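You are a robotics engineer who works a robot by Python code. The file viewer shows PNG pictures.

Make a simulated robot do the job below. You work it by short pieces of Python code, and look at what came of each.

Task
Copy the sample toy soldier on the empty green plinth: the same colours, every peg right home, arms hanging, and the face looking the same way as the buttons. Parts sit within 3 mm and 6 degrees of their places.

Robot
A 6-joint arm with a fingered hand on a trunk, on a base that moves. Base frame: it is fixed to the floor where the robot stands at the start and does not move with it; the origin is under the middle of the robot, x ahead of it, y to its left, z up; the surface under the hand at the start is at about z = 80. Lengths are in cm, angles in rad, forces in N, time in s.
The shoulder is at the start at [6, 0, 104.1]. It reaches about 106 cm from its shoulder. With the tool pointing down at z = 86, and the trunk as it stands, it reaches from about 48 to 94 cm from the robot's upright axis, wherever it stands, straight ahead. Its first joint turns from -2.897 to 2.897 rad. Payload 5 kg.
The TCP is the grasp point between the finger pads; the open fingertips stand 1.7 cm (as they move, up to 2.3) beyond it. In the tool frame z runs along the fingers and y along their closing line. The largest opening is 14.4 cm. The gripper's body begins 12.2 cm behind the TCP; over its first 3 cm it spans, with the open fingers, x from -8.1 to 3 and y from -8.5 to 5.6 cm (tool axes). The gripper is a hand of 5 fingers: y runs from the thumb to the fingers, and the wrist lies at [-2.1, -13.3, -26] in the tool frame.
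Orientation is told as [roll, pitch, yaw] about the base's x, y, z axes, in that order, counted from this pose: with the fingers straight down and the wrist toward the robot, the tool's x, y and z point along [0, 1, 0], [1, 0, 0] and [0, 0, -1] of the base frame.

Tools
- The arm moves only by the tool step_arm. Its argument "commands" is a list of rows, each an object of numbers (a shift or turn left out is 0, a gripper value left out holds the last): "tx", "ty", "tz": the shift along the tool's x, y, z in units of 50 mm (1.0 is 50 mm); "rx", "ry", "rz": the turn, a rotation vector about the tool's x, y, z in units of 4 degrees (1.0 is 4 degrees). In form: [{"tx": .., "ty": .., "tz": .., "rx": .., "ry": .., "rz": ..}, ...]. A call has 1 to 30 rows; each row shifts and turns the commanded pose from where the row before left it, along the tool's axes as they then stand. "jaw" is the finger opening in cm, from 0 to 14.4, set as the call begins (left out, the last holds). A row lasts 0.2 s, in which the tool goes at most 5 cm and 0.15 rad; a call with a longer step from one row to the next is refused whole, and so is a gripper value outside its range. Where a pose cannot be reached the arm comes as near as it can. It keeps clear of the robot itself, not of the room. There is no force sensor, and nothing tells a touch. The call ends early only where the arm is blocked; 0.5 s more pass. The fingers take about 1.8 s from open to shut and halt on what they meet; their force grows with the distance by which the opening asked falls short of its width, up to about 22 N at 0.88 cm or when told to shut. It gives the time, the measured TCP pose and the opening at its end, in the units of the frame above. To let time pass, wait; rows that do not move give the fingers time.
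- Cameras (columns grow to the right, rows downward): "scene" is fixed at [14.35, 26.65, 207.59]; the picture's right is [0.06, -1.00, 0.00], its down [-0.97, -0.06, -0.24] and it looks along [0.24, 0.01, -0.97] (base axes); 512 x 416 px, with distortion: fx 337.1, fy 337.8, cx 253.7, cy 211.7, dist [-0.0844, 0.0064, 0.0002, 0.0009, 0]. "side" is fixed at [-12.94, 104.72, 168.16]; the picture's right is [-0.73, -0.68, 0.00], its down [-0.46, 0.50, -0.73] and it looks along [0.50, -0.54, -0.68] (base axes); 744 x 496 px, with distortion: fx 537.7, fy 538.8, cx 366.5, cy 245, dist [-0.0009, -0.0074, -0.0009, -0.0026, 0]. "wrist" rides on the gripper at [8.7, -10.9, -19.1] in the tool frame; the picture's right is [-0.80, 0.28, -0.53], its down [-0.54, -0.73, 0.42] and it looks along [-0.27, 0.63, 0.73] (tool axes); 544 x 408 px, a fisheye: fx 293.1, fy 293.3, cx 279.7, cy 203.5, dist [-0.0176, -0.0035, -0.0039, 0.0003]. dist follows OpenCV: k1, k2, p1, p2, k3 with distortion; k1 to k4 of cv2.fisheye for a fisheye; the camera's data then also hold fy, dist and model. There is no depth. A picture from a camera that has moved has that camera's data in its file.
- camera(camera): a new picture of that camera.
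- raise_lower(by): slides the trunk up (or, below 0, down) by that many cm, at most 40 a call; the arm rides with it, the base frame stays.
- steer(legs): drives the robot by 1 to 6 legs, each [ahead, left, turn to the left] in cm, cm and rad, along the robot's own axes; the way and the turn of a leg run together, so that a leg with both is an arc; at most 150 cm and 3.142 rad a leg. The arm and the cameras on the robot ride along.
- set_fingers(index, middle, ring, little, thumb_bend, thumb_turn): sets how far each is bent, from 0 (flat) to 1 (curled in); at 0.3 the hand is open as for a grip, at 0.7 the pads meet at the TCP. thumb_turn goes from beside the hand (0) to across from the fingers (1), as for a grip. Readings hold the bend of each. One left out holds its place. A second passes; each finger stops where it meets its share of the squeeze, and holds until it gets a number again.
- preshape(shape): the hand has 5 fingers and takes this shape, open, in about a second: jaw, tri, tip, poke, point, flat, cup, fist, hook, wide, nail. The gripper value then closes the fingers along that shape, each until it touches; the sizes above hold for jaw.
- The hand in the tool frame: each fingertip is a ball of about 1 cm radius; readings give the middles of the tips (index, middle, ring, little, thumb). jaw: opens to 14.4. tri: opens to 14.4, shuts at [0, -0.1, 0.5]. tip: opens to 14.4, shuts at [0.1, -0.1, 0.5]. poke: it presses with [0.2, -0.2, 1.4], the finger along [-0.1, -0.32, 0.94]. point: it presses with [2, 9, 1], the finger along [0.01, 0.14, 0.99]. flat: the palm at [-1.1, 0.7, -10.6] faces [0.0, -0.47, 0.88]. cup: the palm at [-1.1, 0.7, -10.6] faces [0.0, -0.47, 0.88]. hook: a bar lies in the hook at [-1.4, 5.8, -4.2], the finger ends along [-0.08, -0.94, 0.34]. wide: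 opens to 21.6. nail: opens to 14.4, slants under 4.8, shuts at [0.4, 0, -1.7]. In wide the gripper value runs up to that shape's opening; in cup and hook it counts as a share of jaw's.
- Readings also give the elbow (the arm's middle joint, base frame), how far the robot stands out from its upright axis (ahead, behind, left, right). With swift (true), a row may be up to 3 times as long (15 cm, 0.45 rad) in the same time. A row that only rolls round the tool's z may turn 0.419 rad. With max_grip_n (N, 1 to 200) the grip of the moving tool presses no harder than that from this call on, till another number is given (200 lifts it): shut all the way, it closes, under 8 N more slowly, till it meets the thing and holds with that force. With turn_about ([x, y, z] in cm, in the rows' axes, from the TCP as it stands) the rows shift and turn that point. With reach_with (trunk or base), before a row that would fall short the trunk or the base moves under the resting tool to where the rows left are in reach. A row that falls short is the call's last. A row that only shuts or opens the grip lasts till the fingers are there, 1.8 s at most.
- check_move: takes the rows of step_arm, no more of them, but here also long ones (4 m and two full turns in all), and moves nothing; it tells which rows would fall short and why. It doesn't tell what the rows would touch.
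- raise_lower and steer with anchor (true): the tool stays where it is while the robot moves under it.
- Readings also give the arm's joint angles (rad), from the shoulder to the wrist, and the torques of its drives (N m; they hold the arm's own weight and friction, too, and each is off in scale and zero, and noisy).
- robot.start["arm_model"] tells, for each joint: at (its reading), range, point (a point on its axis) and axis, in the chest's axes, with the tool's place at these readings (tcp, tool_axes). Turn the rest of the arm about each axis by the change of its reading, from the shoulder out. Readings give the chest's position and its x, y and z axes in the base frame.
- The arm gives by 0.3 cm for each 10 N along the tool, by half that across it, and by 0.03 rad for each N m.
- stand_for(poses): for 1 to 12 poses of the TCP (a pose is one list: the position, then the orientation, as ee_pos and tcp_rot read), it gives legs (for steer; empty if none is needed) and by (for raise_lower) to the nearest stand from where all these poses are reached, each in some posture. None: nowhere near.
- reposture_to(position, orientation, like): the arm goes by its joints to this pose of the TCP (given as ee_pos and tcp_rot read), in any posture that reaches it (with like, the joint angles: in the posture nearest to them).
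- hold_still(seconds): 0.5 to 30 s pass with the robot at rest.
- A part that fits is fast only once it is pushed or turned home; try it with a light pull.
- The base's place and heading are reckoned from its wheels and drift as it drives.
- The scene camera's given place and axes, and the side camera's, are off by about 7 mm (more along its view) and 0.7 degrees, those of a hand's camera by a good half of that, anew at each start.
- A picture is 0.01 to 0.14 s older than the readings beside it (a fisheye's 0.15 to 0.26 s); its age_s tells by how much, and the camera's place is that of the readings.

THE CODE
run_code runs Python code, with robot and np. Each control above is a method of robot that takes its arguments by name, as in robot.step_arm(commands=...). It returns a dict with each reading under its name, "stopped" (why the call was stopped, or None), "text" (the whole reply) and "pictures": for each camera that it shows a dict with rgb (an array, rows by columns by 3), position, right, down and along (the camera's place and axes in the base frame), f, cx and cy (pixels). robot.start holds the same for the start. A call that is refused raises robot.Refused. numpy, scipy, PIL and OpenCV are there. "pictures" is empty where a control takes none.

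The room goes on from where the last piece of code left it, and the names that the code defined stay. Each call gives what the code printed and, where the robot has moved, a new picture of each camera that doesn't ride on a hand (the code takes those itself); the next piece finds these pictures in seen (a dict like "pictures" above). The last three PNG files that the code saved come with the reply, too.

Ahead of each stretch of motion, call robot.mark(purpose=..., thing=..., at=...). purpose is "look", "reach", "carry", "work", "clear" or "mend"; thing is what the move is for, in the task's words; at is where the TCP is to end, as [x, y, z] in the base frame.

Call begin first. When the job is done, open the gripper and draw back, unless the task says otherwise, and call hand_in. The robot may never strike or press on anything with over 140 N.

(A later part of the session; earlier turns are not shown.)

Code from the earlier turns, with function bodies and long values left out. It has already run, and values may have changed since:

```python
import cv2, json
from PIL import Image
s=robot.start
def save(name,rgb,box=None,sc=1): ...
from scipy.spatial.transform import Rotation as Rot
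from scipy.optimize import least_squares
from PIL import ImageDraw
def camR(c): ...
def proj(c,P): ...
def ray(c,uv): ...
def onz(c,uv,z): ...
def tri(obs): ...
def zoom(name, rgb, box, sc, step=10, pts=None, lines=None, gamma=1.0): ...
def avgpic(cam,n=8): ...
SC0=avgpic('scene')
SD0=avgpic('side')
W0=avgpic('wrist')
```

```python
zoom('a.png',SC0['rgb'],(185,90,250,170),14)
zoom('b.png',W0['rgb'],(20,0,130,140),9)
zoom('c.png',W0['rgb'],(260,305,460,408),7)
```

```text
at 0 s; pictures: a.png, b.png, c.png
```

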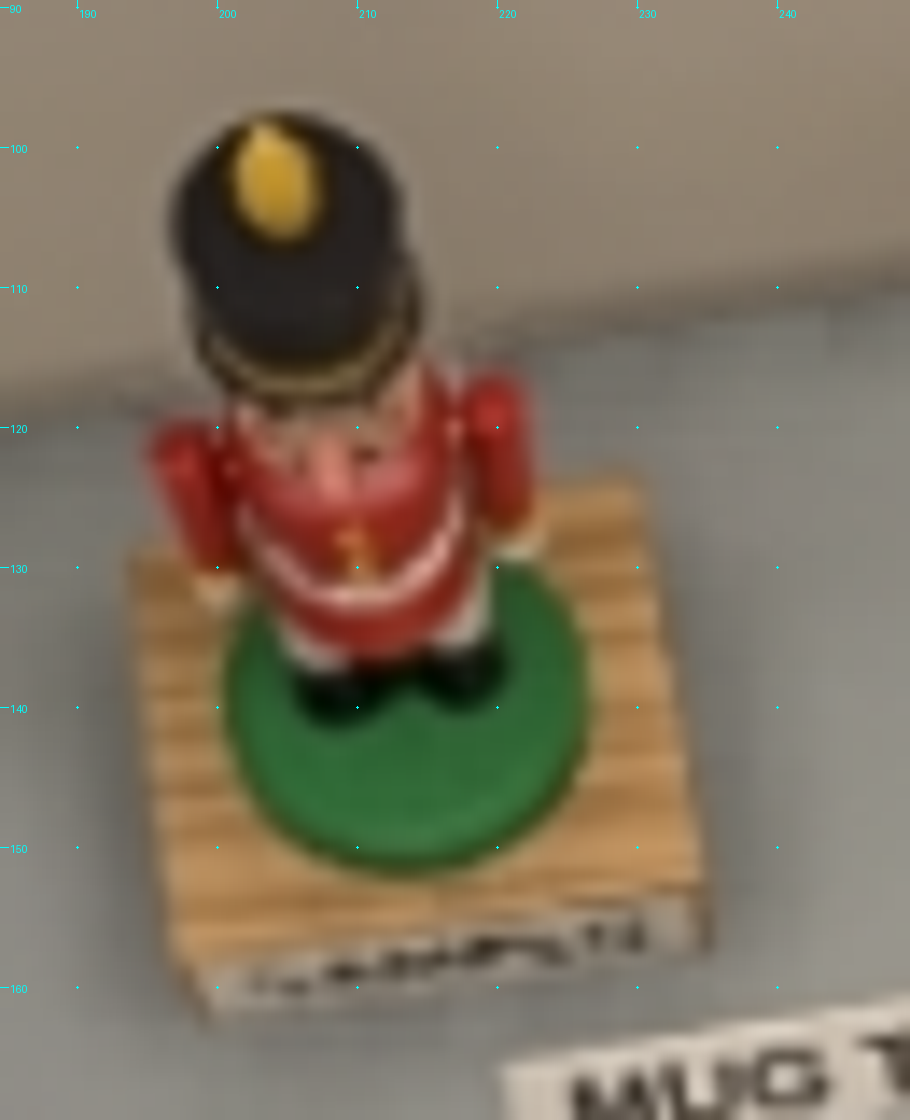

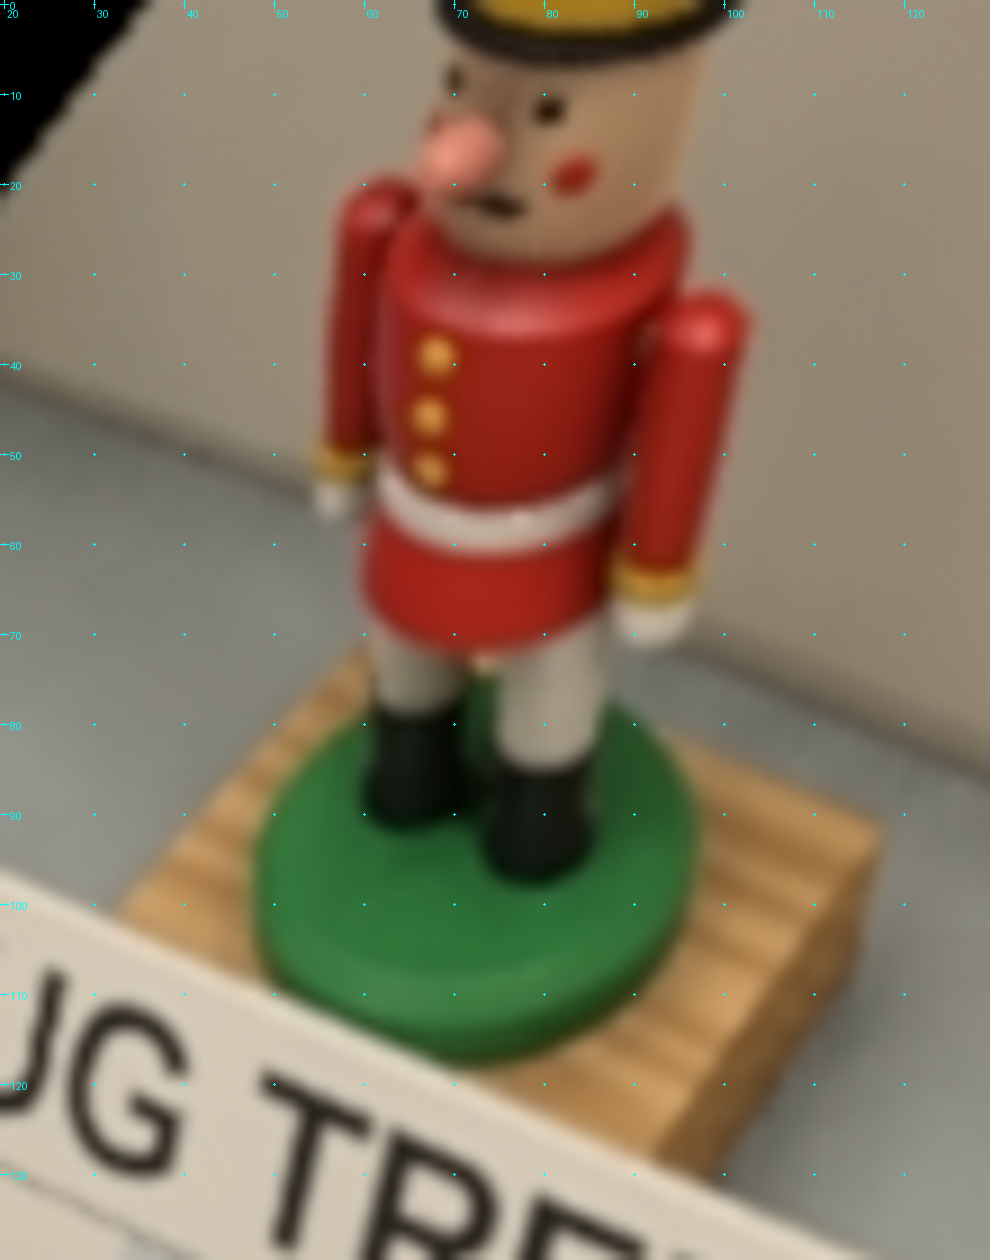

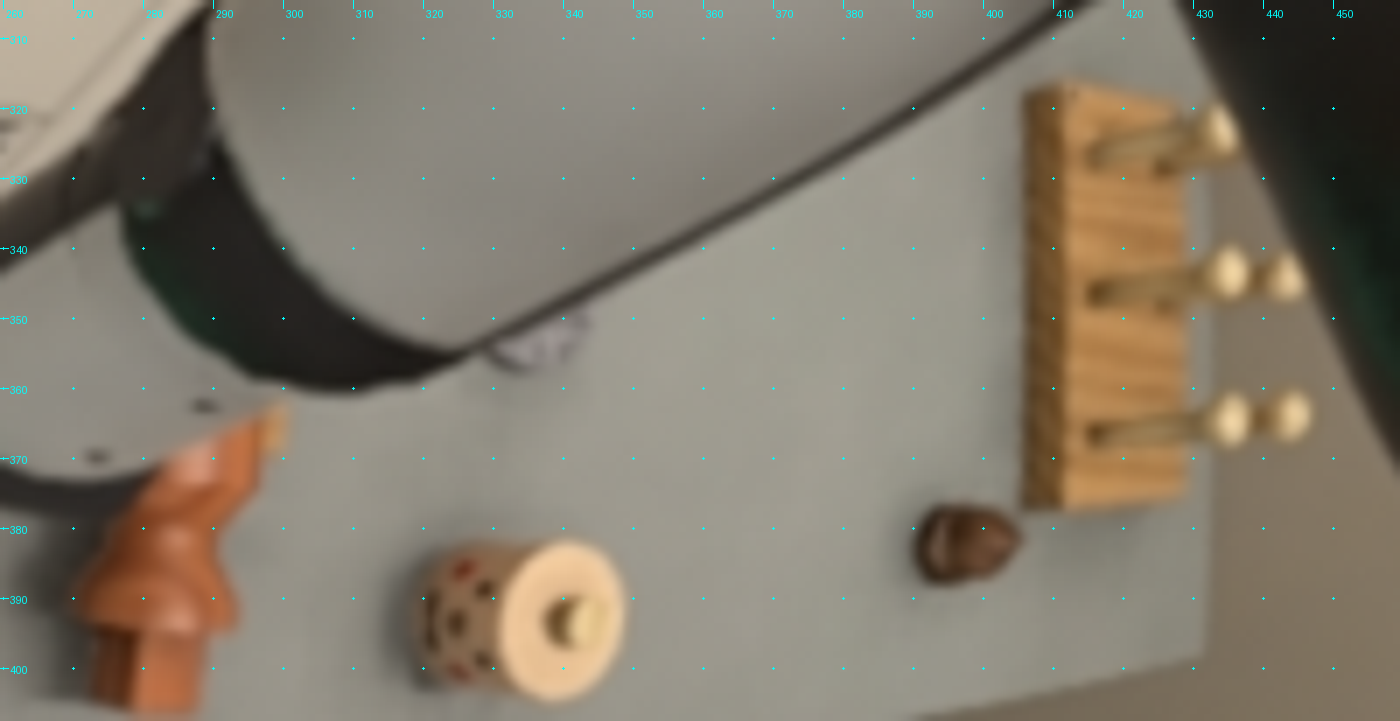

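```python
def zp(box0,sc): return lambda X,Y:(box0[0]+X/sc-.5,box0[1]+Y/sc-.5)
sa=zp((120,180),12); sb=zp((55,150),11); sc_=zp((300,90),7); ss=zp((185,90),14)
da=zp((265,245),8); db=zp((120,270),7); dc=zp((320,50),5); ds=zp((215,90),8); dd=zp((430,40),8)
wa=zp((20,0),9); wb=zp((260,305),7); wf=zp((0,0),2.5)
OBS={ # name: list of (view, uv)
'holeL':[('sc',sa(208,630)),('sd',da(245,1129))],
'holeR':[('sc',sa(314,615)),('sd',da(331,1017))],
'leg1top':[('sc',sa(686,220)),('sd',da(366,243))],
'leg2top':[('sc',sa(882,193)),('sd',da(497,97))],
'ball1':[('sc',sa(771,627)),('sd',da(760,604))],
'ball2':[('sc',sa(943,602)),('sd',da(869,460))],
'nose':[('sc',sa(1130,406)),('sd',da(817,238))],
'plume':[('sc',sa(1100,213)),('sd',da(631,140))],
'screwR':[('sc',sa(1154,153)),('sd',da(594,108))],
'bluehat':[('sc',sa(311,246)),('sd',db(990,458))],
'blackhat':[('sc',sb(678,472)),('sd',db(571,677))],
'bluepeg':[('sc',sb(1066,207)),('sd',db(779,90))],
'redpeg':[('sc',sb(219,575)),('sd',db(178,1066))],
'card1br':[('sc',sb(878,286)),('sd',db(563,482))],
'reddisc':[('sc',sc_(299,120)),('sd',dc(191,350))],
'greendisc':[('sc',sc_(754,464)),('sd',dc(702,306))],
'greydisc':[('sc',sc_(645,666)),('sd',dc(809,422))],
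'sq':[('sc',sc_(90,250)),('sd',dc(174,460)),('w0',wf(628,451))],
'headpeg':[('sc',sc_(702,830)),('sd',dd(691,738)),('w0',wb(589,623))],
'p1':[('sc',sc_(1168,429)),('sd',dd(543,224))],
'p2':[('sc',sc_(1255,415)),('sd',dd(591,174))],
'p3':[('sc',sc_(1201,527)),('sd',dd(680,255)),('w0',wb(1231,273))],
'p4':[('sc',sc_(1290,514)),('sd',dd(724,204))],
'p5':[('sc',sc_(1235,628)),('sd',dd(822,288)),('w0',wb(1231,419))],
'p6':[('sc',sc_(1323,614)),('sd',dd(864,235)),('w0',wb(1292,415))],
'sbtn1':[('sc',ss(349,538)),('sd',ds(466,594)),('w0',wa(436,355))],
'sbtn2':[('sd',ds(471,635)),('w0',wa(430,415))],
'sbtn3':[('sd',ds(471,671)),('w0',wa(430,470))],
'snose':[('sc',ss(332,462)),('sd',ds(458,470)),('w0',wa(460,153))],
'splume':[('sc',ss(277,183)),('sd',ds(323,186))],
'sblockBR':[('sc',ss(640,476)),('w0',wa(882,828))],
'sblockFL':[('sc',ss(176,960)),('sd',ds(487,1226))],
'sblockFR':[('sc',ss(704,885)),('sd',ds(772,948))],
'sblockBL':[('sc',ss(128,552)),('sd',ds(124,1080))],
'card2tl':[('sc',ss(499,1064)),('sd',dc(111,545))],
}
VIEW={'sc':SC0,'sd':SD0,'w0':W0}
def adj(c,x):
    c=dict(c);R=Rot.from_rotvec(x[3:6]).as_matrix()
    c['position']=np.asarray(c['position'])+x[:3]
    for k in('right','down','along'): c[k]=R@np.asarray(c[k])
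    return c
names=list(OBS)
P0=np.array([tri([(VIEW[v],uv) for v,uv in OBS[n]])[0] for n in names])
def res(x):
    cams={'sc':adj(SC0,x[0:6]),'sd':adj(SD0,x[6:12]),'w0':adj(W0,x[12:18])}
    P=x[18:].reshape(-1,3);r=[]
    for n,p in zip(names,P):
        for v,uv in OBS[n]: r+=list((proj(cams[v],p)[0]-uv)/0.3)
    r+=list(x[0:3]/.5)+list(x[3:6]/.008)+list(x[6:9]/.5)+list(x[9:12]/.008)+list(x[12:15]/.3)+list(x[15:18]/.005)
    return np.array(r)
r=least_squares(res,np.r_[np.zeros(18),P0.ravel()],loss='soft_l1')
print(r.x[:18].reshape(3,6).round(4))
SC=adj(SC0,r.x[:6]);SD=adj(SD0,r.x[6:12]);W0a=adj(W0,r.x[12:18])
PT=dict(zip(names,r.x[18:].reshape(-1,3)))
cams={'sc':SC,'sd':SD,'w0':W0a}
for n in names: print(n,PT[n].round(2),[ (proj(cams[v],PT[n])[0]-uv).round(1).tolist() for v,uv in OBS[n]])
```

```text
[[-1.720e-02  4.792e-01  1.908e-01  3.000e-03  5.100e-03 -1.300e-03]
 [-2.630e-02 -3.458e-01  1.377e-01  9.000e-04 -4.500e-03 -6.000e-04]
 [ 1.570e-02 -2.220e-02 -1.207e-01 -1.200e-03 -1.200e-03 -1.000e-04]]
holeL [34.08 73.42 82.46] [[0.1, 0.2], [-0.1, -0.0]]
holeR [34.83 70.07 82.49] [[0.0, 0.1], [-0.0, -0.0]]
leg1top [46.3  57.5  90.84] [[-0.1, -0.2], [0.1, 0.0]]
leg2top [47.62 51.65 90.87] [[-0.1, -0.6], [0.2, 0.1]]
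ball1 [35.17 55.09 83.82] [[-0.0, -0.0], [0.0, 0.0]]
ball2 [36.31 49.77 83.91] [[-0.0, -0.1], [0.0, 0.0]]
nose [43.02 44.53 83.46] [[-0.0, -0.1], [0.0, 0.0]]
plume [48.88 45.87 84.29] [[0.1, 0.4], [-0.2, -0.1]]
screwR [51.6  44.61 82.8 ] [[-0.1, -0.1], [0.1, 0.0]]
bluehat [46.37 71.12 84.44] [[0.1, 0.1], [-0.1, -0.0]]
blackhat [48.77 83.17 84.5 ] [[-0.0, -0.0], [0.0, 0.0]]
bluepeg [57.59 68.85 89.41] [[-0.0, -0.1], [0.0, 0.0]]
redpeg [42.89 96.56 89.37] [[0.0, 0.0], [-0.0, -0.0]]
card1br [57.34 78.52 80.72] [[-0.0, -0.1], [0.0, 0.0]]
reddisc [93.16 -5.3  80.99] [[-0.0, -0.0], [0.0, 0.0]]
greendisc [ 72.6  -32.15  80.86] [[-0.0, -0.1], [0.1, 0.0]]
greydisc [ 59.57 -25.09  80.74] [[0.0, 0.1], [-0.1, -0.0]]
sq [82.08  7.72 83.56] [[-0.0, 0.0], [0.0, 0.1], [0.0, -0.1]]
headpeg [ 48.83 -25.92  85.47] [[-0.0, -0.1], [-0.0, 0.0], [0.0, 0.1]]
p1 [ 73.19 -53.19  88.27] [[-0.0, -0.1], [0.1, 0.0]]
p2 [ 74.32 -58.55  88.39] [[0.1, 0.2], [-0.2, -0.1]]
p3 [ 67.26 -54.43  88.4 ] [[-0.0, 0.0], [0.2, -0.1], [-0.2, -0.1]]
p4 [ 68.51 -59.95  88.34] [[-0.0, -0.0], [0.0, 0.0]]
p5 [ 61.45 -55.89  88.28] [[0.0, 0.0], [-0.1, -0.1], [-0.0, 0.0]]
p6 [ 62.6  -61.23  88.34] [[0.0, 0.1], [-0.2, 0.1], [0.1, 0.0]]
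sbtn1 [ 69.35  46.31 101.07] [[0.1, 0.0], [0.0, 0.1], [0.0, -0.1]]
sbtn2 [69.38 46.33 99.74] [[-0.0, -0.0], [-0.0, 0.0]]
sbtn3 [69.56 46.36 98.43] [[0.1, 0.1], [0.0, -0.1]]
snose [ 69.12  46.19 105.26] [[-0.0, 0.2], [-0.3, -0.6], [-0.0, 0.2]]
splume [ 72.28  46.81 112.58] [[-0.0, -0.0], [0.0, 0.0]]
sblockBR [79.75 40.97 85.55] [[-0.0, 0.0], [0.0, -0.0]]
sblockFL [63.89 52.66 85.33] [[0.2, 0.9], [-0.2, -0.1]]
sblockFR [67.55 38.24 84.86] [[-0.0, -0.0], [0.0, 0.0]]
sblockBL [76.93 55.6  85.02] [[-0.1, -0.2], [0.1, 0.0]]
card2tl [ 53.41  40.62 106.87] [[-0.1, -0.2], [0.1, 0.0]]
at 0 s; pictures: none, as the robot has not moved
```

```python
def rectify(c,O,ex,ey,xr,yr,res=0.02,grid=1.0,gamma=1.0):
    xs=np.arange(xr[0],xr[1],res);ys=np.arange(yr[1],yr[0],-res)
    X,Y=np.meshgrid(xs,ys);P=np.asarray(O)+X[...,None]*np.asarray(ex)+Y[...,None]*np.asarray(ey)
    uv=proj(c,P.reshape(-1,3)).reshape(*X.shape,2).astype(np.float32)
    im=cv2.remap(c['rgb'],uv[...,0],uv[...,1],cv2.INTER_CUBIC)
    if gamma!=1: im=(255*(im/255.)**gamma).astype(np.uint8)
    im=Image.fromarray(im);d=ImageDraw.Draw(im)
    if grid:
      for x in np.arange(np.ceil(xr[0]/grid)*grid,xr[1],grid):
        a=(x-xr[0])/res;d.text((a+2,0),'%g'%round(x,2),fill='cyan')
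        for y in np.arange(np.ceil(yr[0]/grid)*grid,yr[1],grid):
            b=(yr[1]-y)/res;d.ellipse([a-1,b-1,a+1,b+1],fill='cyan')
      for y in np.arange(np.ceil(yr[0]/grid)*grid,yr[1],grid):
        d.text((0,(yr[1]-y)/res-5),'%g'%round(y,2),fill='cyan')
    return im
def upright(c,xy,xr,zr,**k):
    v=np.r_[xy[:2],0]-np.r_[c['position'][:2],0];v/=np.linalg.norm(v);ex=np.array([v[1],-v[0],0])
    return rectify(c,np.r_[xy[:2],0],ex,[0,0,1],xr,zr,**k)
def hcat(ims,name):
    W=sum(i.width for i in ims);H=max(i.height for i in ims);o=Image.new('RGB',(W,H));x=0
    for i in ims:o.paste(i,(x,0));x+=i.width
    o.save(name)
hcat([upright(SD,PT['splume'],(-7,7),(80,116),res=.028),upright(W0a,PT['splume'],(-7,7),(80,116),res=.028)],'a.png')
hcat([upright(SD,PT['redpeg'],(-4,4),(76,93),res=.02),upright(SD,PT['blackhat'],(-4,4),(76,93),res=.02),upright(SD,PT['headpeg'],(-4,4),(76,93),res=.02),upright(SD,PT['leg1top'],(-2,2),(76,93),res=.02)],'b.png')
rectify(SC,[0,0,80.4],[0,-1,0],[1,0,0],(-135,80),(0,115),res=.15,grid=10).save('c.png')
```

```text
at 0 s; pictures: a.png, b.png, c.png
```

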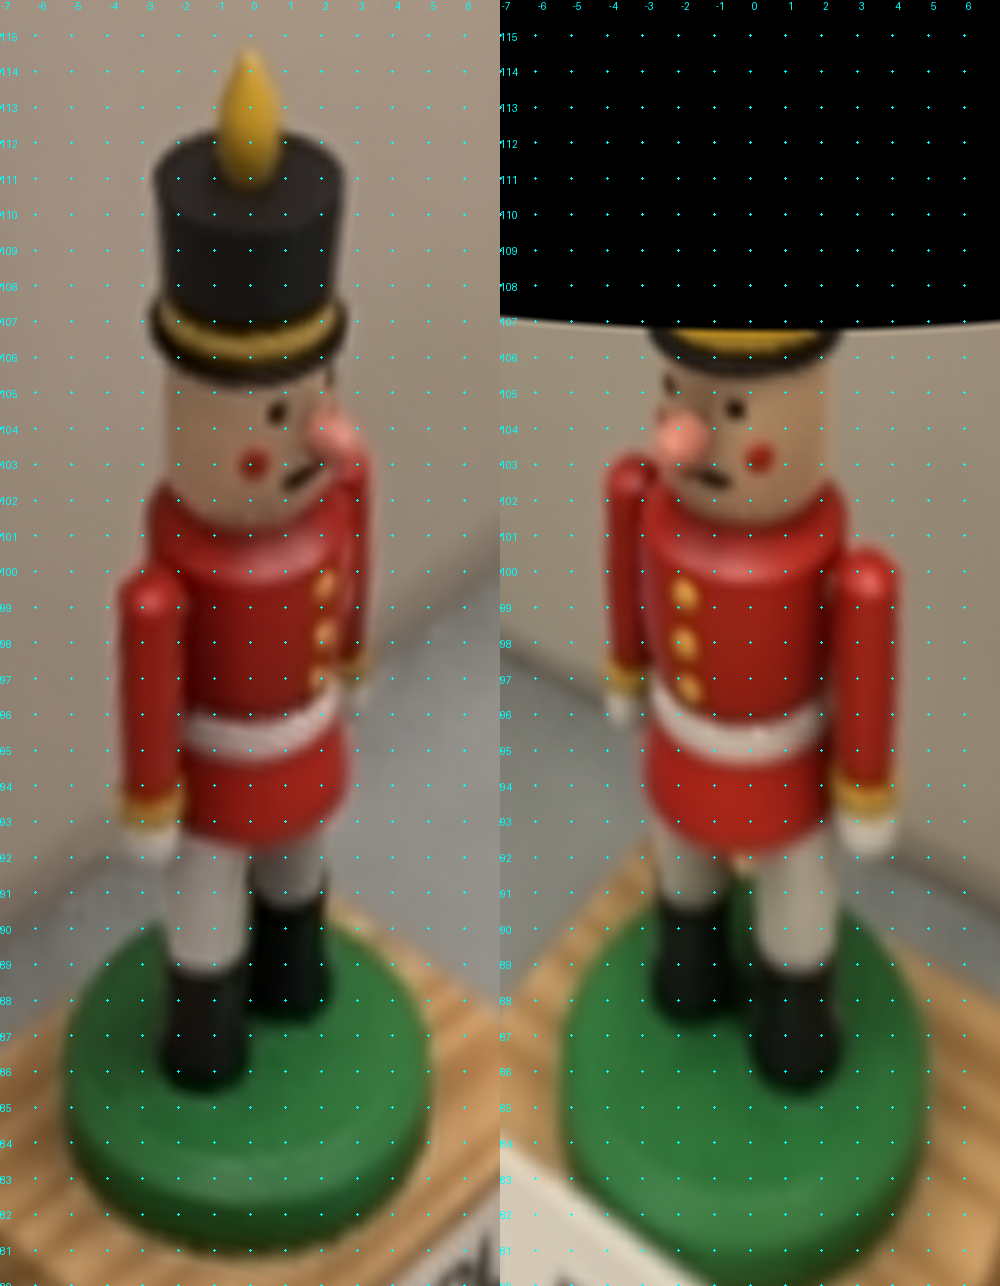

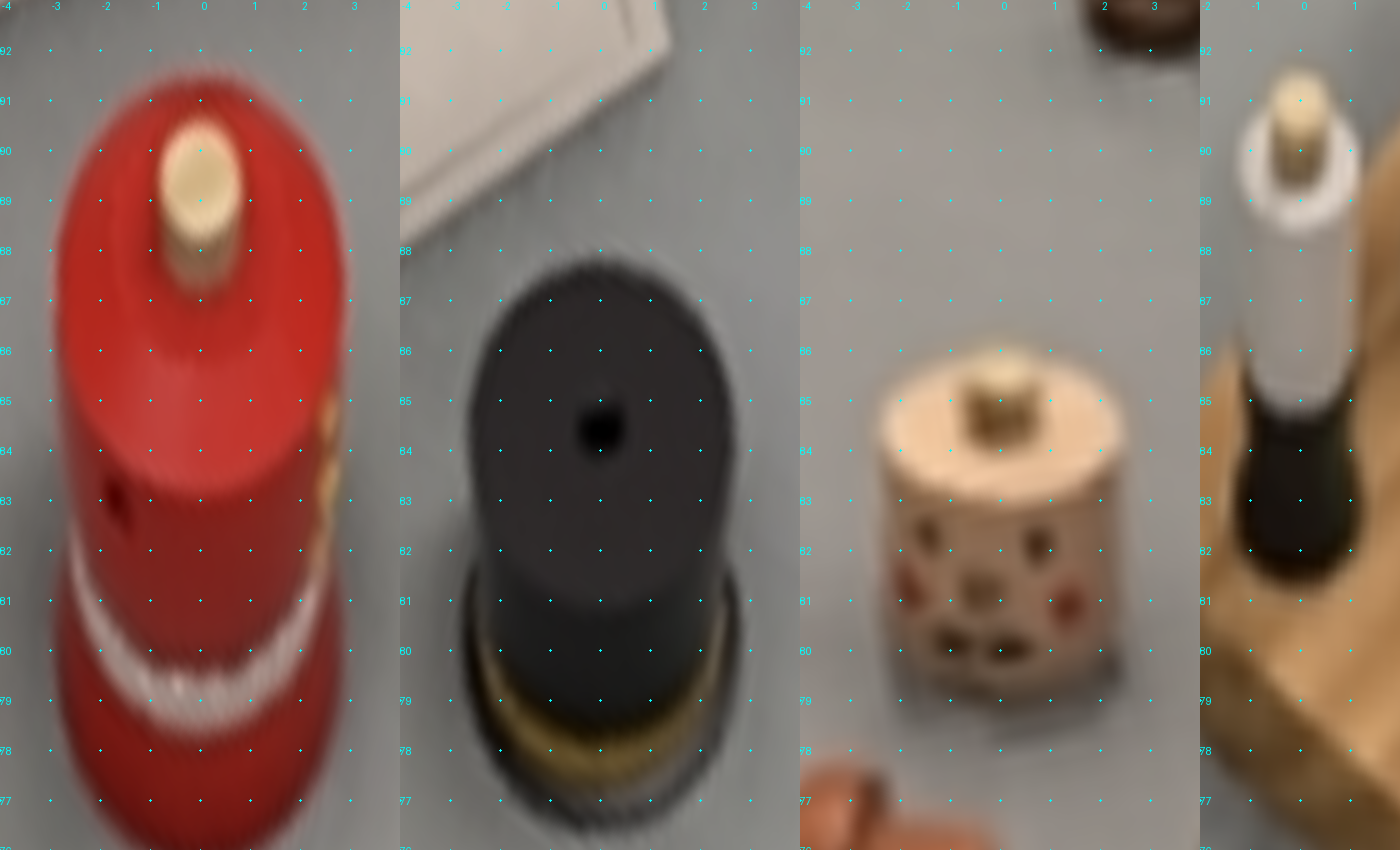

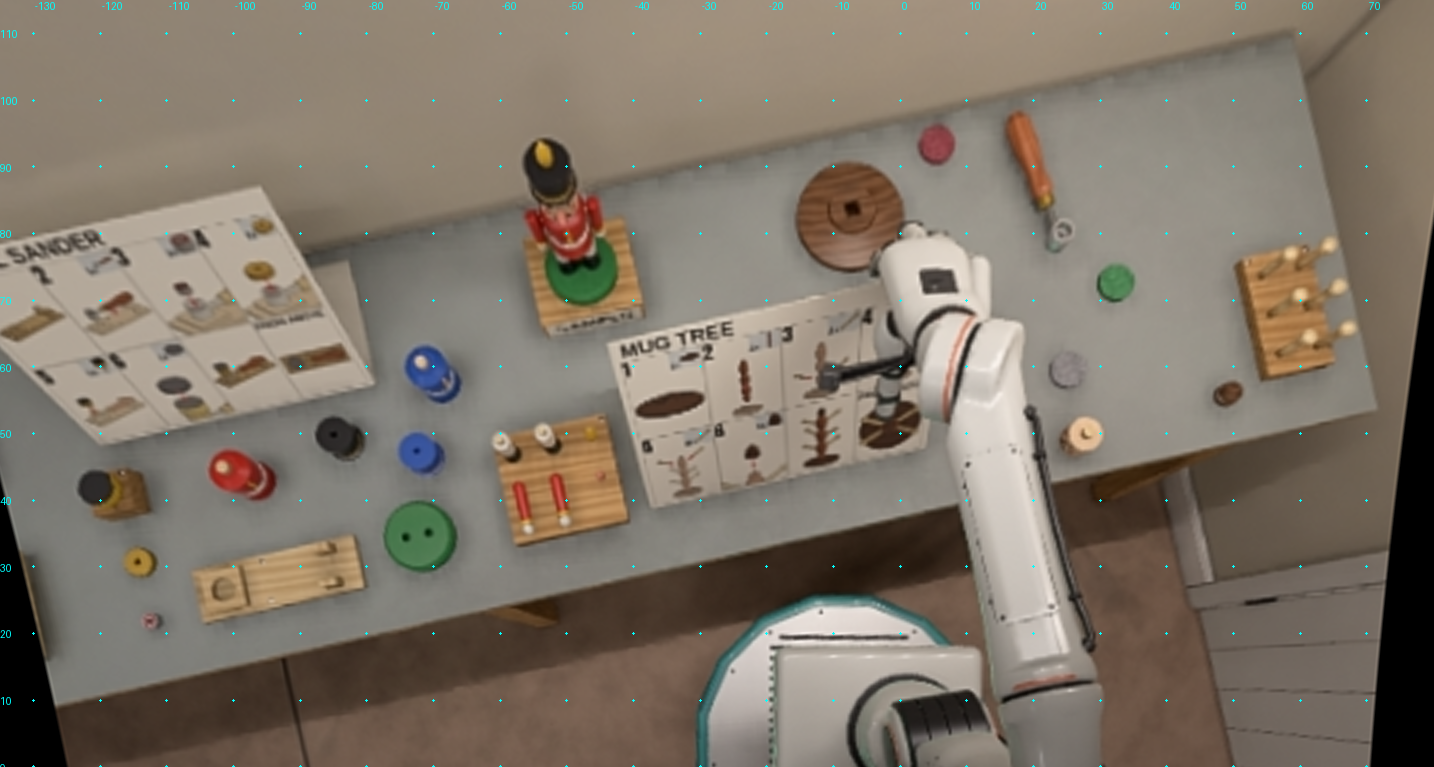

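```python
AM=s['arm_model'];AT=np.array(AM['at']);AP=np.array(AM['point']);AX=np.array(AM['axis']);RNG=np.array(AM['range'])
R0=np.array([[0,1,0],[1,0,0],[0,0,-1.]]).T
def rpy2R(r): return Rot.from_euler('xyz',r).as_matrix()@R0
def R2rpy(R): return Rot.from_matrix(R@R0.T).as_euler('xyz')
def orth(R):
    U,_,Vt=np.linalg.svd(R);return U@Vt
RT0=orth(np.array(AM['tool_axes']).T);PT0=np.array(AM['tcp'])
def fk(q,full=False):
    R=np.eye(3);t=np.zeros(3);pts=[];axs=[]
    for i in range(7):
        pts.append(R@AP[i]+t);axs.append(R@AX[i])
        if i==2: continue
        Ri=Rot.from_rotvec(AX[i]/np.linalg.norm(AX[i])*(q[i]-AT[i])).as_matrix()
        t=R@(AP[i]-Ri@AP[i])+t;R=R@Ri
    if full: return R@PT0+t,R@RT0,np.array(pts),np.array(axs)
    return R@PT0+t,R@RT0
JI=[0,1,3,4,5,6]
def ik(p,R,q0,it=60):
    q=np.array(q0,float)
    for _ in range(it):
        pp,RR,pts,axs=fk(q,True)
        e=np.r_[(p-pp)/30,Rot.from_matrix(R@RR.T).as_rotvec()]
        if np.linalg.norm(e)<1e-5:break
        J=np.array([np.r_[np.cross(axs[i],pp-pts[i])/30,axs[i]] for i in JI]).T
        dq=np.linalg.solve(J.T@J+1e-4*np.eye(6),J.T@e);m=np.abs(dq).max()
        q[JI]+=dq*min(1,.3/m)
    return q,np.linalg.norm(e)
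TH=np.radians(12.6);U=np.array([np.cos(TH),np.sin(TH),0]);V=np.array([-np.sin(TH),np.cos(TH),0]);Z=np.array([0,0,1.])
O=np.r_[(PT['holeL']+PT['holeR'])[:2]/2,0]
RTb=np.array([U,V,Z]).T
def T2W(p): return O+RTb@np.asarray(p,float)
def W2T(p): return RTb.T@(np.asarray(p,float)-O)
for n in names: print(n,W2T(PT[n]).round(2),end='; ')
print()
def Ryz(y,z):
    z=np.array(z,float);z/=np.linalg.norm(z);y=np.array(y,float);y-=z*(y@z);y/=np.linalg.norm(y)
    return np.array([np.cross(y,z),y,z]).T
def Rdown(phi,t=0):
    phi=np.radians(phi);t=np.radians(t);y=np.array([np.cos(phi),np.sin(phi),0]);x=np.array([-np.sin(phi),np.cos(phi),0])
    return Ryz(y,-np.sin(t)*x-np.cos(t)*Z)
poses=[('leg1',(8.45,-16.5,88),Rdown(0)),('holeL',(0,1.7,88),Rdown(0)),('torso',(13.7,22.4,86),Rdown(38)),('torsoP',(0,0,95),Rdown(0)),
('armA',(1,-16.5,84.4),Rdown(90)),('armAP',(0,4.5,94),Ryz([1,0,0],[0,-1,0])),('mid',(0,-10,115),Rdown(0)),
('armB',(1,-22.5,84.4),Rdown(-90)),('armBP',(0,-4.5,94),Ryz([1,0,0],[0,1,0])),('mid',(-10,-40,115),Rdown(-20)),
('head',(-7.3,-98.4,83),Rdown(-70)),('headP',(0,0,100),Rdown(18)),('nose',(2.45,-28.5,84.3),Rdown(0,35)),
('noseP',(-3.5,0,99.5),Ryz([0,-1,0],[.82,0,-.57])),('hat',(16.5,8,83.5),Rdown(20)),('hatP',(0,0,104),Rdown(20)),('plume',(8.45,-28.5,85),Rdown(0,30)),('plumeP',(0,0,108),Rdown(0,30))]
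def test(stand,zc,poses,verbose=True):
    b=T2W([stand[0],stand[1],zc]);q=AT.copy();pl,Rl=fk(q)
    for n,p,R in poses:
        p=T2W(p)-b;R=RTb@R;rv=Rot.from_matrix(R@Rl.T).as_rotvec();qs=[]
        for a in np.linspace(0,1,12)[1:]:
            q,e=ik(pl+(p-pl)*a,Rot.from_rotvec(rv*a).as_matrix()@Rl,q,20);qs.append(q)
        pl,Rl=p,R;qs=np.array(qs)
        print('%-7s'%n,q[JI].round(2),'err %.3f'%e,'LIM' if ((qs<RNG[:,0]-1e-6)|(qs>RNG[:,1]+1e-6)).any() else '', 'min|q6| %.2f'%np.abs(qs[:,5]).min())
test((-58,-30),104.1,poses)
```

```text
holeL [ 0.    1.72 82.46]; holeR [-0.   -1.72 82.49]; leg1top [  8.45 -16.49  90.84]; leg2top [  8.46 -22.48  90.87]; ball1 [ -2.93 -16.41  83.82]; ball2 [ -2.98 -21.85  83.91]; nose [  2.42 -28.42  83.46]; plume [  8.43 -28.4   84.29]; screwR [ 10.81 -30.22  82.8 ]; bluehat [11.48 -3.21 84.44]; blackhat [16.46  8.03 84.5 ]; bluepeg [21.94 -7.87 89.41]; redpeg [13.64 22.38 89.37]; card1br [23.81  1.62 80.72]; reddisc [ 40.48 -88.    80.99]; greendisc [  14.56 -109.71   80.86]; greydisc [  3.39 -99.98  80.74]; sq [ 32.51 -72.87  83.56]; headpeg [ -7.28 -98.44  85.47]; p1 [  10.54 -130.37   88.27]; p2 [  10.48 -135.85   88.39]; p3 [   4.49 -130.29   88.4 ]; p4 [   4.51 -135.95   88.34]; p5 [  -1.5  -130.45   88.28]; p6 [  -1.54 -135.91   88.34]; sbtn1 [ 28.5  -32.43 101.07]; sbtn2 [ 28.54 -32.42  99.74]; sbtn3 [ 28.72 -32.43  98.43]; snose [ 28.26 -32.5  105.26]; splume [ 31.47 -32.59 112.58]; sblockBR [ 37.49 -39.91  85.55]; sblockFL [ 24.56 -25.04  85.33]; sblockFR [ 24.99 -39.92  84.86]; sblockBL [ 37.93 -25.02  85.02]; card2tl [ 11.71 -34.51 106.87]; 
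leg1    [-0.48  0.31  1.94 -0.63  0.36  0.64] err 0.000  min|q6| 0.36
holeL   [-0.89  0.33  1.91 -1.    0.61  1.18] err 0.000  min|q6| 0.37
torso   [-0.88  0.97  0.91 -0.18  0.71 -0.19] err 0.000  min|q6| 0.51
torsoP  [-0.86  0.21  1.88 -0.86  0.72  0.93] err 0.000  min|q6| 0.57
armA    [-0.25  0.52  1.73  0.44  1.21 -2.34] err 0.000  min|q6| 0.37
armAP   [-1.23  1.25  0.79 -2.33  2.43 -0.43] err 0.000  min|q6| 0.44
mid     [-0.68 -0.05  1.68 -0.64  1.1   0.28] err 0.000  min|q6| 1.10
armB    [-0.63  0.52  1.72 -1.05  1.49  1.85] err 0.000  min|q6| 1.10
armBP   [-0.24  0.63  2.24 -4.57  1.68  4.42] err 0.000 LIM min|q6| 0.15
mid     [-0.01 -0.44  2.03 -6.68  1.07  6.17] err 0.000 LIM min|q6| 0.84
head    [ 0.74  0.85  1.21 -6.76  0.56  6.65] err 0.000 LIM min|q6| 0.46
headP   [-0.78  0.12  1.86 -6.73  0.64  6.56] err 0.000 LIM min|q6| 0.27
nose    [-0.59  0.34  2.12 -7.91  0.83  7.38] err 0.000 LIM min|q6| 0.64
noseP   [-1.26  0.4   1.85 -7.88  1.72  9.19] err 0.000 LIM min|q6| 0.87
hat     [-0.74  0.79  1.29 -6.66  0.5   6.52] err 0.000 LIM min|q6| 0.38
hatP    [-0.77  0.09  1.79 -6.68  0.73  6.42] err 0.000 LIM min|q6| 0.50
plume   [-0.51  0.41  1.95 -7.76  0.71  7.26] err 0.000 LIM min|q6| 0.65
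plumeP  [-1.05  0.38  1.39 -7.58  1.58  6.66] err 0.000 LIM min|q6| 0.77
at 0 s; pictures: none, as the robot has not moved
```

```python
def ik_multi(p,R):
    best=[]
    for q5,q6,q7 in[(0,1,0),(-1,1,1.5),(1,1,-1.5),(-2,2,0),(2,2,0),(0,-1,0),(-1.4,-1.6,1.3),(1.4,-1.6,-1.3)]:
        q0=np.array([-np.arctan2(p[1],p[0]),.4,0,1.7,q5,q6,q7]);q,e=ik(p,R,q0,100)
        q=(q+np.pi)%(2*np.pi)-np.pi
        if e<1e-3 and ((q>=RNG[:,0]-1e-6)&(q<=RNG[:,1]+1e-6)).all() and not any(np.abs(q-b).max()<.02 for b in best):best.append(q)
    return best
for zc in(104.1,94):
    print(zc)
    b=T2W([-56,-27,zc])
    for n,p,R in poses:
        print('%-7s'%n,[q[JI].round(2).tolist() for q in ik_multi(T2W(p)-b,RTb@R)])
print(T2W([-56,-27,0]))
L=[list(T2W(p))+list(R2rpy(RTb@R)) for n,p,R in poses if n in('leg1','holeL','torso','armA','armAP','armB','armBP','head','nose','noseP','hat','plumeP')]
print(robot.stand_for(poses=[[float(x) for x in l] for l in L])['text'])
```

```text
104.1
leg1    [[-0.43, 0.25, 2.02, -0.58, 0.31, 0.58], [-0.43, 0.25, 2.02, 2.72, -0.31, -2.41]]
holeL   [[-0.87, 0.25, 2.03, -1.02, 0.57, 1.22], [-0.87, 0.25, 2.03, 2.41, -0.57, -1.64]]
torso   [[-0.86, 0.85, 1.13, -0.13, 0.6, -0.19]]
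torsoP  [[-0.84, 0.12, 1.99, -0.86, 0.68, 0.93], [-0.84, 0.12, 1.99, 2.64, -0.68, -1.86]]
armA    [[-0.19, 0.47, 1.8, 0.43, 1.23, -2.4], [-0.19, 0.47, 1.8, -2.03, -1.23, 1.42]]
armAP   [[-1.23, 1.12, 1.06, -2.26, 2.38, -0.26], [-1.23, 1.11, 1.06, 2.68, -2.38, -1.61]]
mid     [[-0.63, -0.14, 1.77, -0.6, 1.09, 0.23]]
armB    [[-0.59, 0.45, 1.83, -1.05, 1.43, 1.88]]
armBP   [[-0.16, 0.61, 2.29, 1.61, 1.73, -1.9], [-0.16, 0.61, 2.29, -0.47, -1.73, 2.3]]
mid     [[0.1, -0.47, 2.05, -0.31, 1.07, -0.26]]
head    [[0.79, 0.89, 1.13, -0.41, 0.58, 0.25]]
headP   [[-0.75, 0.04, 1.96, -0.41, 0.61, 0.24]]
nose    [[-0.54, 0.28, 2.21, -1.68, 0.79, 1.15], [-0.54, 0.28, 2.21, 1.87, -0.79, -1.58]]
noseP   [[-1.27, 0.31, 1.97, -1.59, 1.7, 2.96], [-1.27, 0.31, 1.97, 2.58, -1.7, 0.85]]
hat     [[-0.72, 0.71, 1.44, -0.36, 0.42, 0.25]]
hatP    [[-0.74, 0.0, 1.89, -0.36, 0.71, 0.09]]
plume   [[-0.46, 0.35, 2.04, -1.53, 0.66, 1.03], [-0.46, 0.35, 2.04, 1.95, -0.66, -1.77]]
plumeP  [[-1.04, 0.27, 1.53, -1.29, 1.54, 0.41], [-1.04, 0.27, 1.53, 2.76, -1.54, -1.83]]
94
leg1    [[-0.43, 0.11, 1.92, -0.42, 0.57, 0.27]]
holeL   [[-0.87, 0.11, 1.92, -0.83, 0.78, 0.86], [-0.87, 0.11, 1.92, 2.72, -0.78, -1.88]]
torso   [[-0.86, 0.77, 1.02, -0.2, 0.83, -0.25]]
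torsoP  [[-0.84, 0.03, 1.84, -0.76, 0.92, 0.65]]
armA    [[-0.19, 0.33, 1.72, 0.29, 1.42, -2.31], [-0.19, 0.33, 1.73, -2.03, -1.42, 1.65]]
armAP   [[-1.23, 0.96, 1.09, -2.33, 2.43, -0.43], [-1.23, 0.96, 1.09, 2.68, -2.43, -1.71]]
mid     [[-0.63, -0.09, 1.48, -0.66, 1.38, 0.05]]
armB    [[-0.59, 0.32, 1.75, -1.11, 1.66, 1.66]]
armBP   [[-0.16, 0.31, 2.35, 1.64, 1.56, -1.63], [-0.16, 0.31, 2.35, -0.58, -1.56, 2.44]]
mid     [[0.1, -0.41, 1.76, -0.4, 1.36, -0.36], [0.1, -0.41, 1.76, -2.77, -1.36, -2.73]]
head    [[0.79, 0.8, 1.04, -0.41, 0.79, 0.12]]
headP   [[-0.75, -0.02, 1.77, -0.42, 0.89, 0.07]]
nose    [[-0.54, 0.08, 2.16, -1.41, 0.86, 0.75], [-0.54, 0.08, 2.16, 2.18, -0.86, -1.94]]
noseP   [[-1.27, 0.18, 1.88, -1.64, 1.85, 2.68], [-1.27, 0.18, 1.88, 2.67, -1.85, 0.72]]
hat     [[-0.72, 0.59, 1.36, -0.33, 0.64, 0.1]]
hatP    [[-0.74, -0.03, 1.68, -0.4, 1.0, -0.04]]
plume   [[-0.46, 0.18, 1.97, -1.25, 0.76, 0.62], [-0.46, 0.18, 1.97, 2.29, -0.76, -2.12]]
plumeP  [[-1.04, 0.27, 1.29, -1.34, 1.76, 0.14]]
[-14.30379555  33.17923269   0.        ]
legs: [[-7.5, 37.5, 0.0]]
by: 0.0
at 0 s; pictures: scene, side
```

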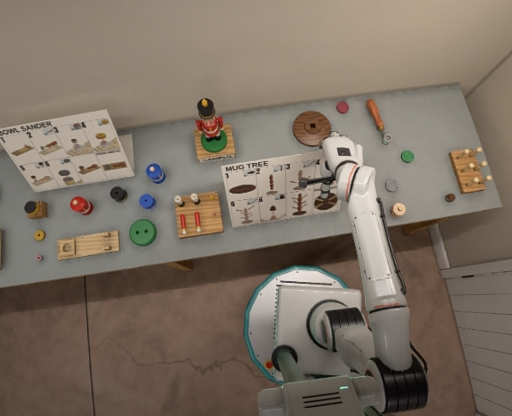

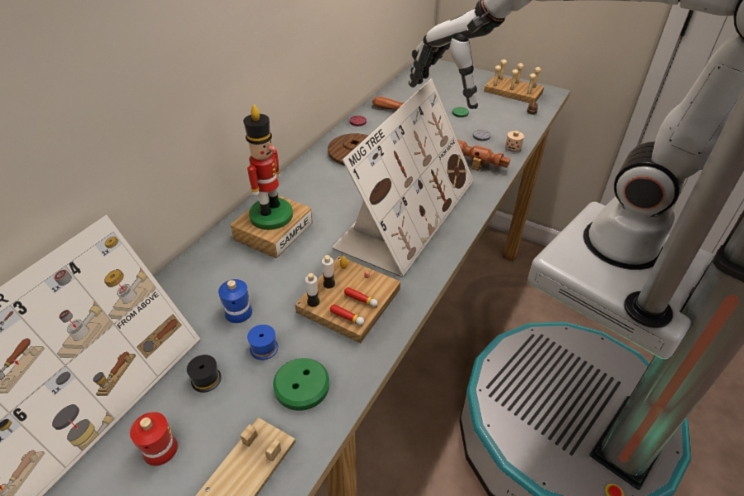

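```python
LOG=[]
def brief(r):
    print('t',r['time'],'stop',r['stopped'],'pos',r['ee_pos'],'T',W2T(r['ee_pos']).round(2),'rot',r['tcp_rot'],'open',r['opening'])
    print('  q',r['joint angles'],'tau',r['joint torques'],'chest',r['chest position'])
    print('  bend',r['bend'],'tips',r['fingertips'])
    global CUR;CUR=r;LOG.append({k:v for k,v in r.items() if k!='pictures'})
robot.mark(purpose='reach',thing='first leg',at=[46.3,57.5,88.5])
r=robot.steer(legs=[[-14.3,33.2,0]]);print(r['text']);brief(r)
r=robot.preshape(shape='tri');brief(r)
WP={}
WP['w1']=avgpic('wrist',6)
print({k:v for k,v in WP['w1'].items() if k!='rgb'})
save('a.png',WP['w1']['rgb'],None,2.5)
```

```text
time: 2.4
ee_pos: [38.86, 41.59, 109.5]
tcp_rot: [-0.001, -0.001, -0.001]
opening: 14.37
shape: jaw
bend: [0.3, 0.3, 0.3, 0.3, 0.3, 0.97]
fingertips: [[0.89, 8.09, 0.45], [-1.6, 8.16, 0.5], [-3.82, 8.38, 0.02], [-6.08, 7.95, -2.62], [0.09, -8.27, 0.33]]
joint angles: [-0.164, -0.3, 0.0, 2.049, -0.377, 0.883, 0.003]
joint torques: [0.06, -13.21, 0.05, -17.09, -0.26, -2.21, 0.2]
elbow: [-15.25, 33.22, 138.97]
trunk travel left (down, up): [-45.0, 14.0]
robot x, y, heading: [-14.37, 33.87, 0.002]
stands out: [64.0, 31.9, 31.9, 31.9]
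chest position: [-14.47, 33.99, 104.17]
chest axes: [[1.0, -0.0022, -0.0005], [0.0022, 1.0, -0.0002], [0.0005, 0.0002, 1.0]]
t 2.4 stop None pos [38.86, 41.59, 109.5] T [ -2.28 -30.39 109.5 ] rot [-0.001, -0.001, -0.001] open 14.37
  q [-0.164, -0.3, 0.0, 2.049, -0.377, 0.883, 0.003] tau [0.06, -13.21, 0.05, -17.09, -0.26, -2.21, 0.2] chest [-14.47, 33.99, 104.17]
  bend [0.3, 0.3, 0.3, 0.3, 0.3, 0.97] tips [[0.89, 8.09, 0.45], [-1.6, 8.16, 0.5], [-3.82, 8.38, 0.02], [-6.08, 7.95, -2.62], [0.09, -8.27, 0.33]]
t 3.3 stop None pos [38.82, 41.6, 109.52] T [ -2.32 -30.37 109.52] rot [-0.001, 0.001, -0.003] open 14.19
  q [-0.164, -0.3, 0.0, 2.049, -0.377, 0.885, 0.005] tau [0.46, -13.41, 0.13, -16.66, -0.25, -2.29, 0.14] chest [-14.48, 34.02, 104.17]
  bend [0.31, 0.3, 0.93, 0.94, 0.31, 0.97] tips [[1.24, 8.02, 0.46], [-1.27, 8.17, 0.58], [-3.6, -1.04, -7.49], [-5.2, -1.24, -8.15], [0.09, -8.27, 0.33]]
{'position': array([ 28.17,  50.49, 128.72]), 'right': array([ 0.2812, -0.7957,  0.5366]), 'down': array([-0.7273, -0.5414, -0.4218]), 'along': array([ 0.6261, -0.2716, -0.7309]), 'f': 293.1, 'cx': 279.7, 'cy': 203.5, 'fy': 293.3, 'dist': array([-0.0176, -0.0035, -0.0039,  0.0003]), 'model': 'fisheye', 'age_s': 0.175}
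at 3 s; pictures: scene, side, a.png
```

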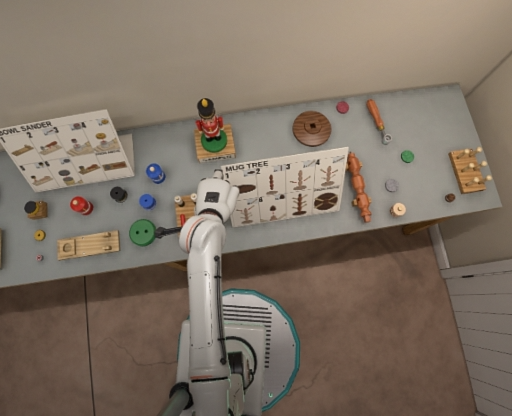

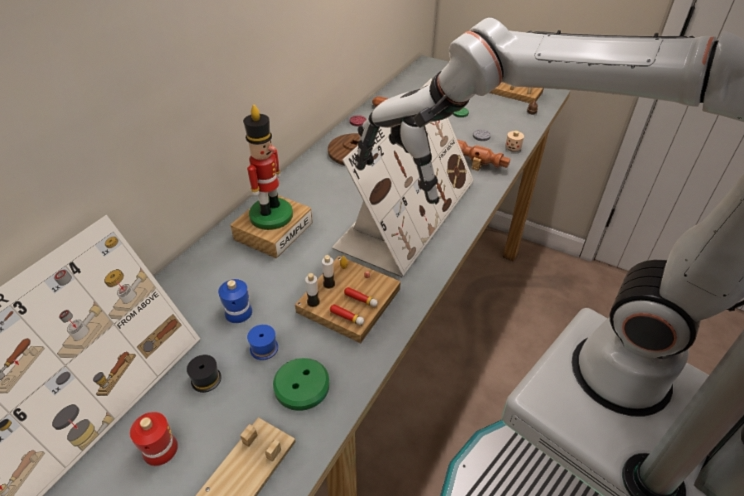

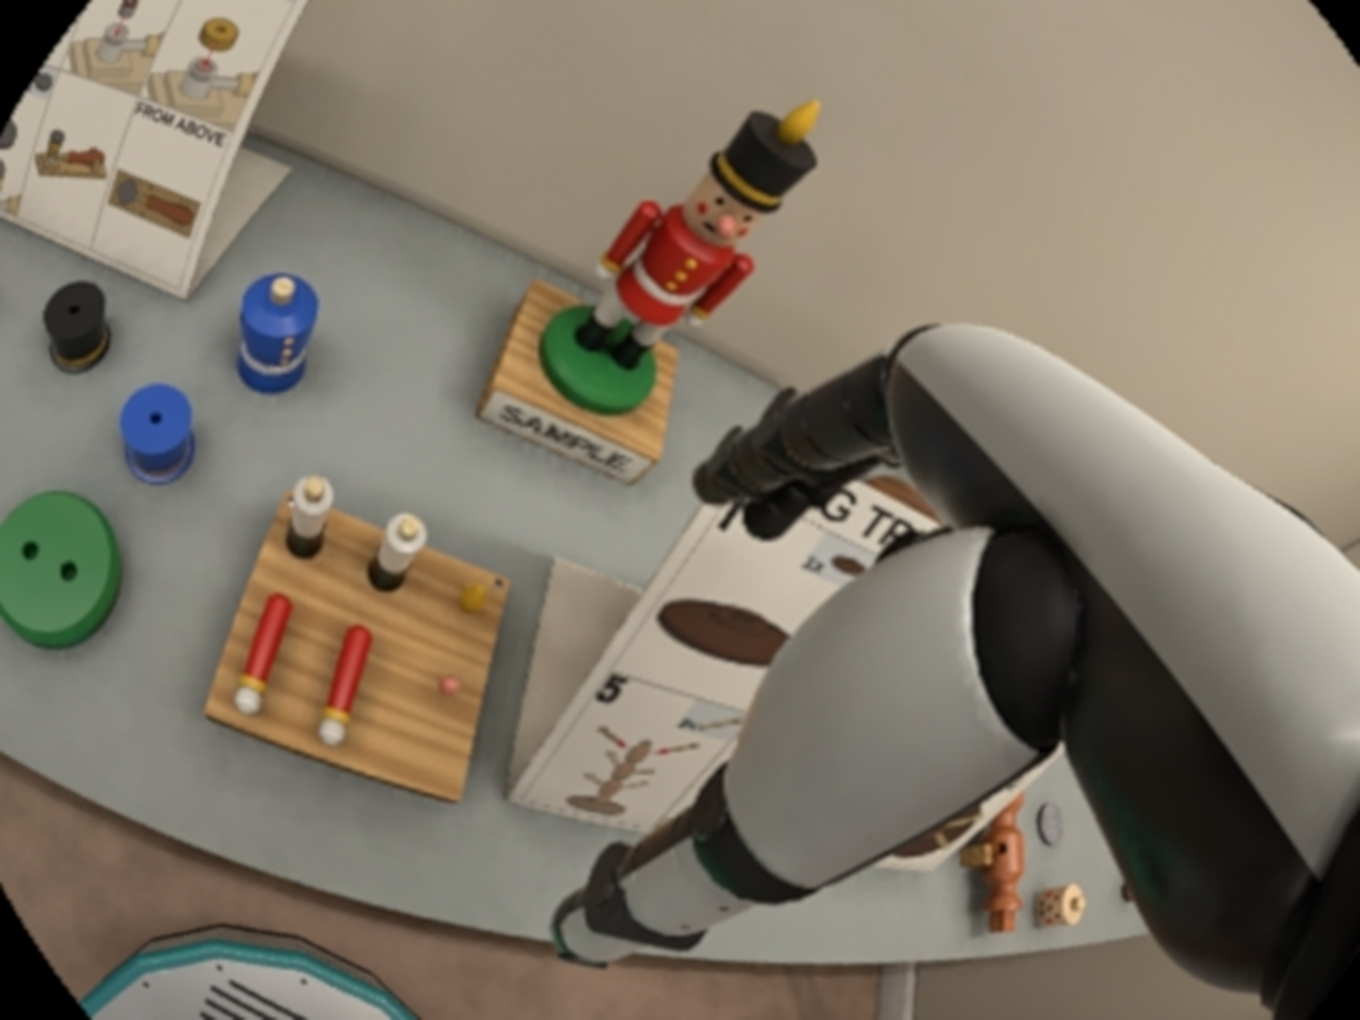

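```python
from scipy.interpolate import CubicSpline
def pose(r): return np.array(r['ee_pos'],float),rpy2R(r['tcp_rot'])
WP['w1']['pose']=pose(CUR)
CMD=[np.array([38.86,41.6,109.55]),rpy2R([0,0,-0.001])]
def rows_from(poses,start=None):
    p,R=start if start is not None else CMD;rows=[]
    for p2,R2 in poses:
        t=R.T@(p2-p)/5;rv=Rot.from_matrix(R.T@R2).as_rotvec()/np.radians(4)
        rows.append(dict(tx=float(t[0]),ty=float(t[1]),tz=float(t[2]),rx=float(rv[0]),ry=float(rv[1]),rz=float(rv[2])));p,R=p2,R2
    return rows
def plan(wps,v=4.0,w=0.12,start=None,blend=2.0,ease=True):
    # wps: list of (p,R); polyline with rounded corners, eased in and out; v cm/row, w rad/row
    K=[tuple(start if start is not None else CMD)]+[(np.asarray(p,float),R) for p,R in wps]
    P=[];Q=[];S=[0]
    for (p0,Ra),(p1,Rb) in zip(K[:-1],K[1:]):
        rv=Rot.from_matrix(Ra.T@Rb).as_rotvec();L=max(np.linalg.norm(p1-p0)/v,np.linalg.norm(rv)/w,1e-6);S.append(S[-1]+L)
    def at(sv):
        sv=min(max(sv,0),S[-1]);i=min(np.searchsorted(S,sv,'right')-1,len(K)-2);a=(sv-S[i])/(S[i+1]-S[i])
        (p0,Ra),(p1,Rb)=K[i],K[i+1]
        return p0+(p1-p0)*a,Ra@Rot.from_rotvec(Rot.from_matrix(Ra.T@Rb).as_rotvec()*a).as_matrix()
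    T=S[-1]
    if ease and T>1.5:
        n=int(np.ceil(T+1));wts=np.ones(n);wts[0]=wts[-1]=.5
    else: n=max(1,int(np.ceil(T-1e-6)));wts=np.ones(n)
    sv=np.cumsum(wts)/wts.sum()*T;out=[]
    for x in sv:
        h=min(blend/v,x,T-x)
        if h>1e-6 and len(K)>2:
            A=[at(x+d) for d in np.linspace(-h,h,7)]
            out.append((np.mean([a[0] for a in A],0),orth(np.sum([a[1] for a in A],0))))
        else: out.append(at(x))
    return out
def run(poses,pad=0,quiet=False,**kw):
    global CMD
    poses=list(poses)+[poses[-1]]*pad
    r=None
    for i in range(0,len(poses),30):
        ch=poses[i:i+30]
        r=robot.step_arm(commands=rows_from(ch),**kw)
        CMD=[ch[-1][0].copy(),ch[-1][1].copy()]
        if r['stopped']: print('STOPPED',r['text']);break
    if not quiet: brief(r)
    else:
        global CUR;CUR=r;LOG.append({k:v for k,v in r.items() if k!='pictures'})
    p,R=pose(r);print('  rows',len(poses),'meas-cmd T',(RTb.T@(p-CMD[0])).round(2),'rot',(RTb.T@Rot.from_matrix(R@CMD[1].T).as_rotvec()).round(4))
    return r
def TP(p,R): return (T2W(p),RTb@R)
def chk(poses):
    r=robot.check_move(commands=rows_from(poses[:30]));print(r['text'])
def wpic(name,n=6):
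    c=avgpic('wrist',n);c['pose']=pose(CUR);c['cmd']=(CMD[0].copy(),CMD[1].copy());c['tips']=np.array(CUR['fingertips']);c['q']=np.array(CUR['joint angles']);c['chest']=np.array(CUR['chest position']);WP[name]=c;return c
ps=plan([TP((8.45,-16.5,104),Rdown(0))]);chk(ps)
r=run(ps,jaw=6.5)
print(r['text'])
c=wpic('w2');save('a.png',c['rgb'],None,2.5)
```

```text
every row is in reach
fingertips at the last pose, as now bent (base frame): [[53.9, 60.4, 103.5], [54.6, 58.0, 103.4], [46.1, 53.7, 111.6], [46.2, 52.1, 112.3], [38.2, 55.6, 103.7]]
t 5.7 stop None pos [46.39, 57.34, 104.04] T [  8.5  -16.66 104.04] rot [0.002, 0.003, 0.215] open 6.48
  q [-0.412, 0.054, 0.0, 1.834, -0.384, 0.728, 0.127] tau [1.13, -22.06, 0.08, -16.23, -0.23, -2.07, 0.16] chest [-14.35, 34.08, 104.09]
  bend [0.52, 0.52, 0.95, 0.96, 0.52, 1.0] tips [[1.2, 4.16, 0.66], [-1.3, 4.13, 0.56], [-3.58, -1.01, -7.85], [-5.11, -1.2, -8.85], [0.1, -4.33, 0.31]]
  rows 6 meas-cmd T [ 0.05 -0.16  0.04] rot [ 0.002   0.003  -0.0049]
time: 5.7
ee_pos: [46.39, 57.34, 104.04]
tcp_rot: [0.002, 0.003, 0.215]
opening: 6.48
shape: tri
bend: [0.52, 0.52, 0.95, 0.96, 0.52, 1.0]
fingertips: [[1.2, 4.16, 0.66], [-1.3, 4.13, 0.56], [-3.58, -1.01, -7.85], [-5.11, -1.2, -8.85], [0.1, -4.33, 0.31]]
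joint angles: [-0.412, 0.054, 0.0, 1.834, -0.384, 0.728, 0.127]
joint torques: [1.13, -22.06, 0.08, -16.23, -0.23, -2.07, 0.16]
elbow: [-3.1, 36.35, 139.28]
joints allow a turn about the tool's z of: [2.094, -2.094]
trunk travel left (down, up): [-45.0, 14.0]
robot x, y, heading: [-14.37, 33.87, 0.002]
stands out: [70.3, 31.9, 31.9, 31.9]
chest position: [-14.35, 34.08, 104.09]
chest axes: [[1.0, -0.0022, -0.0008], [0.0022, 1.0, -0.0009], [0.0008, 0.0009, 1.0]]
at 6 s; pictures: scene, side, a.png
```

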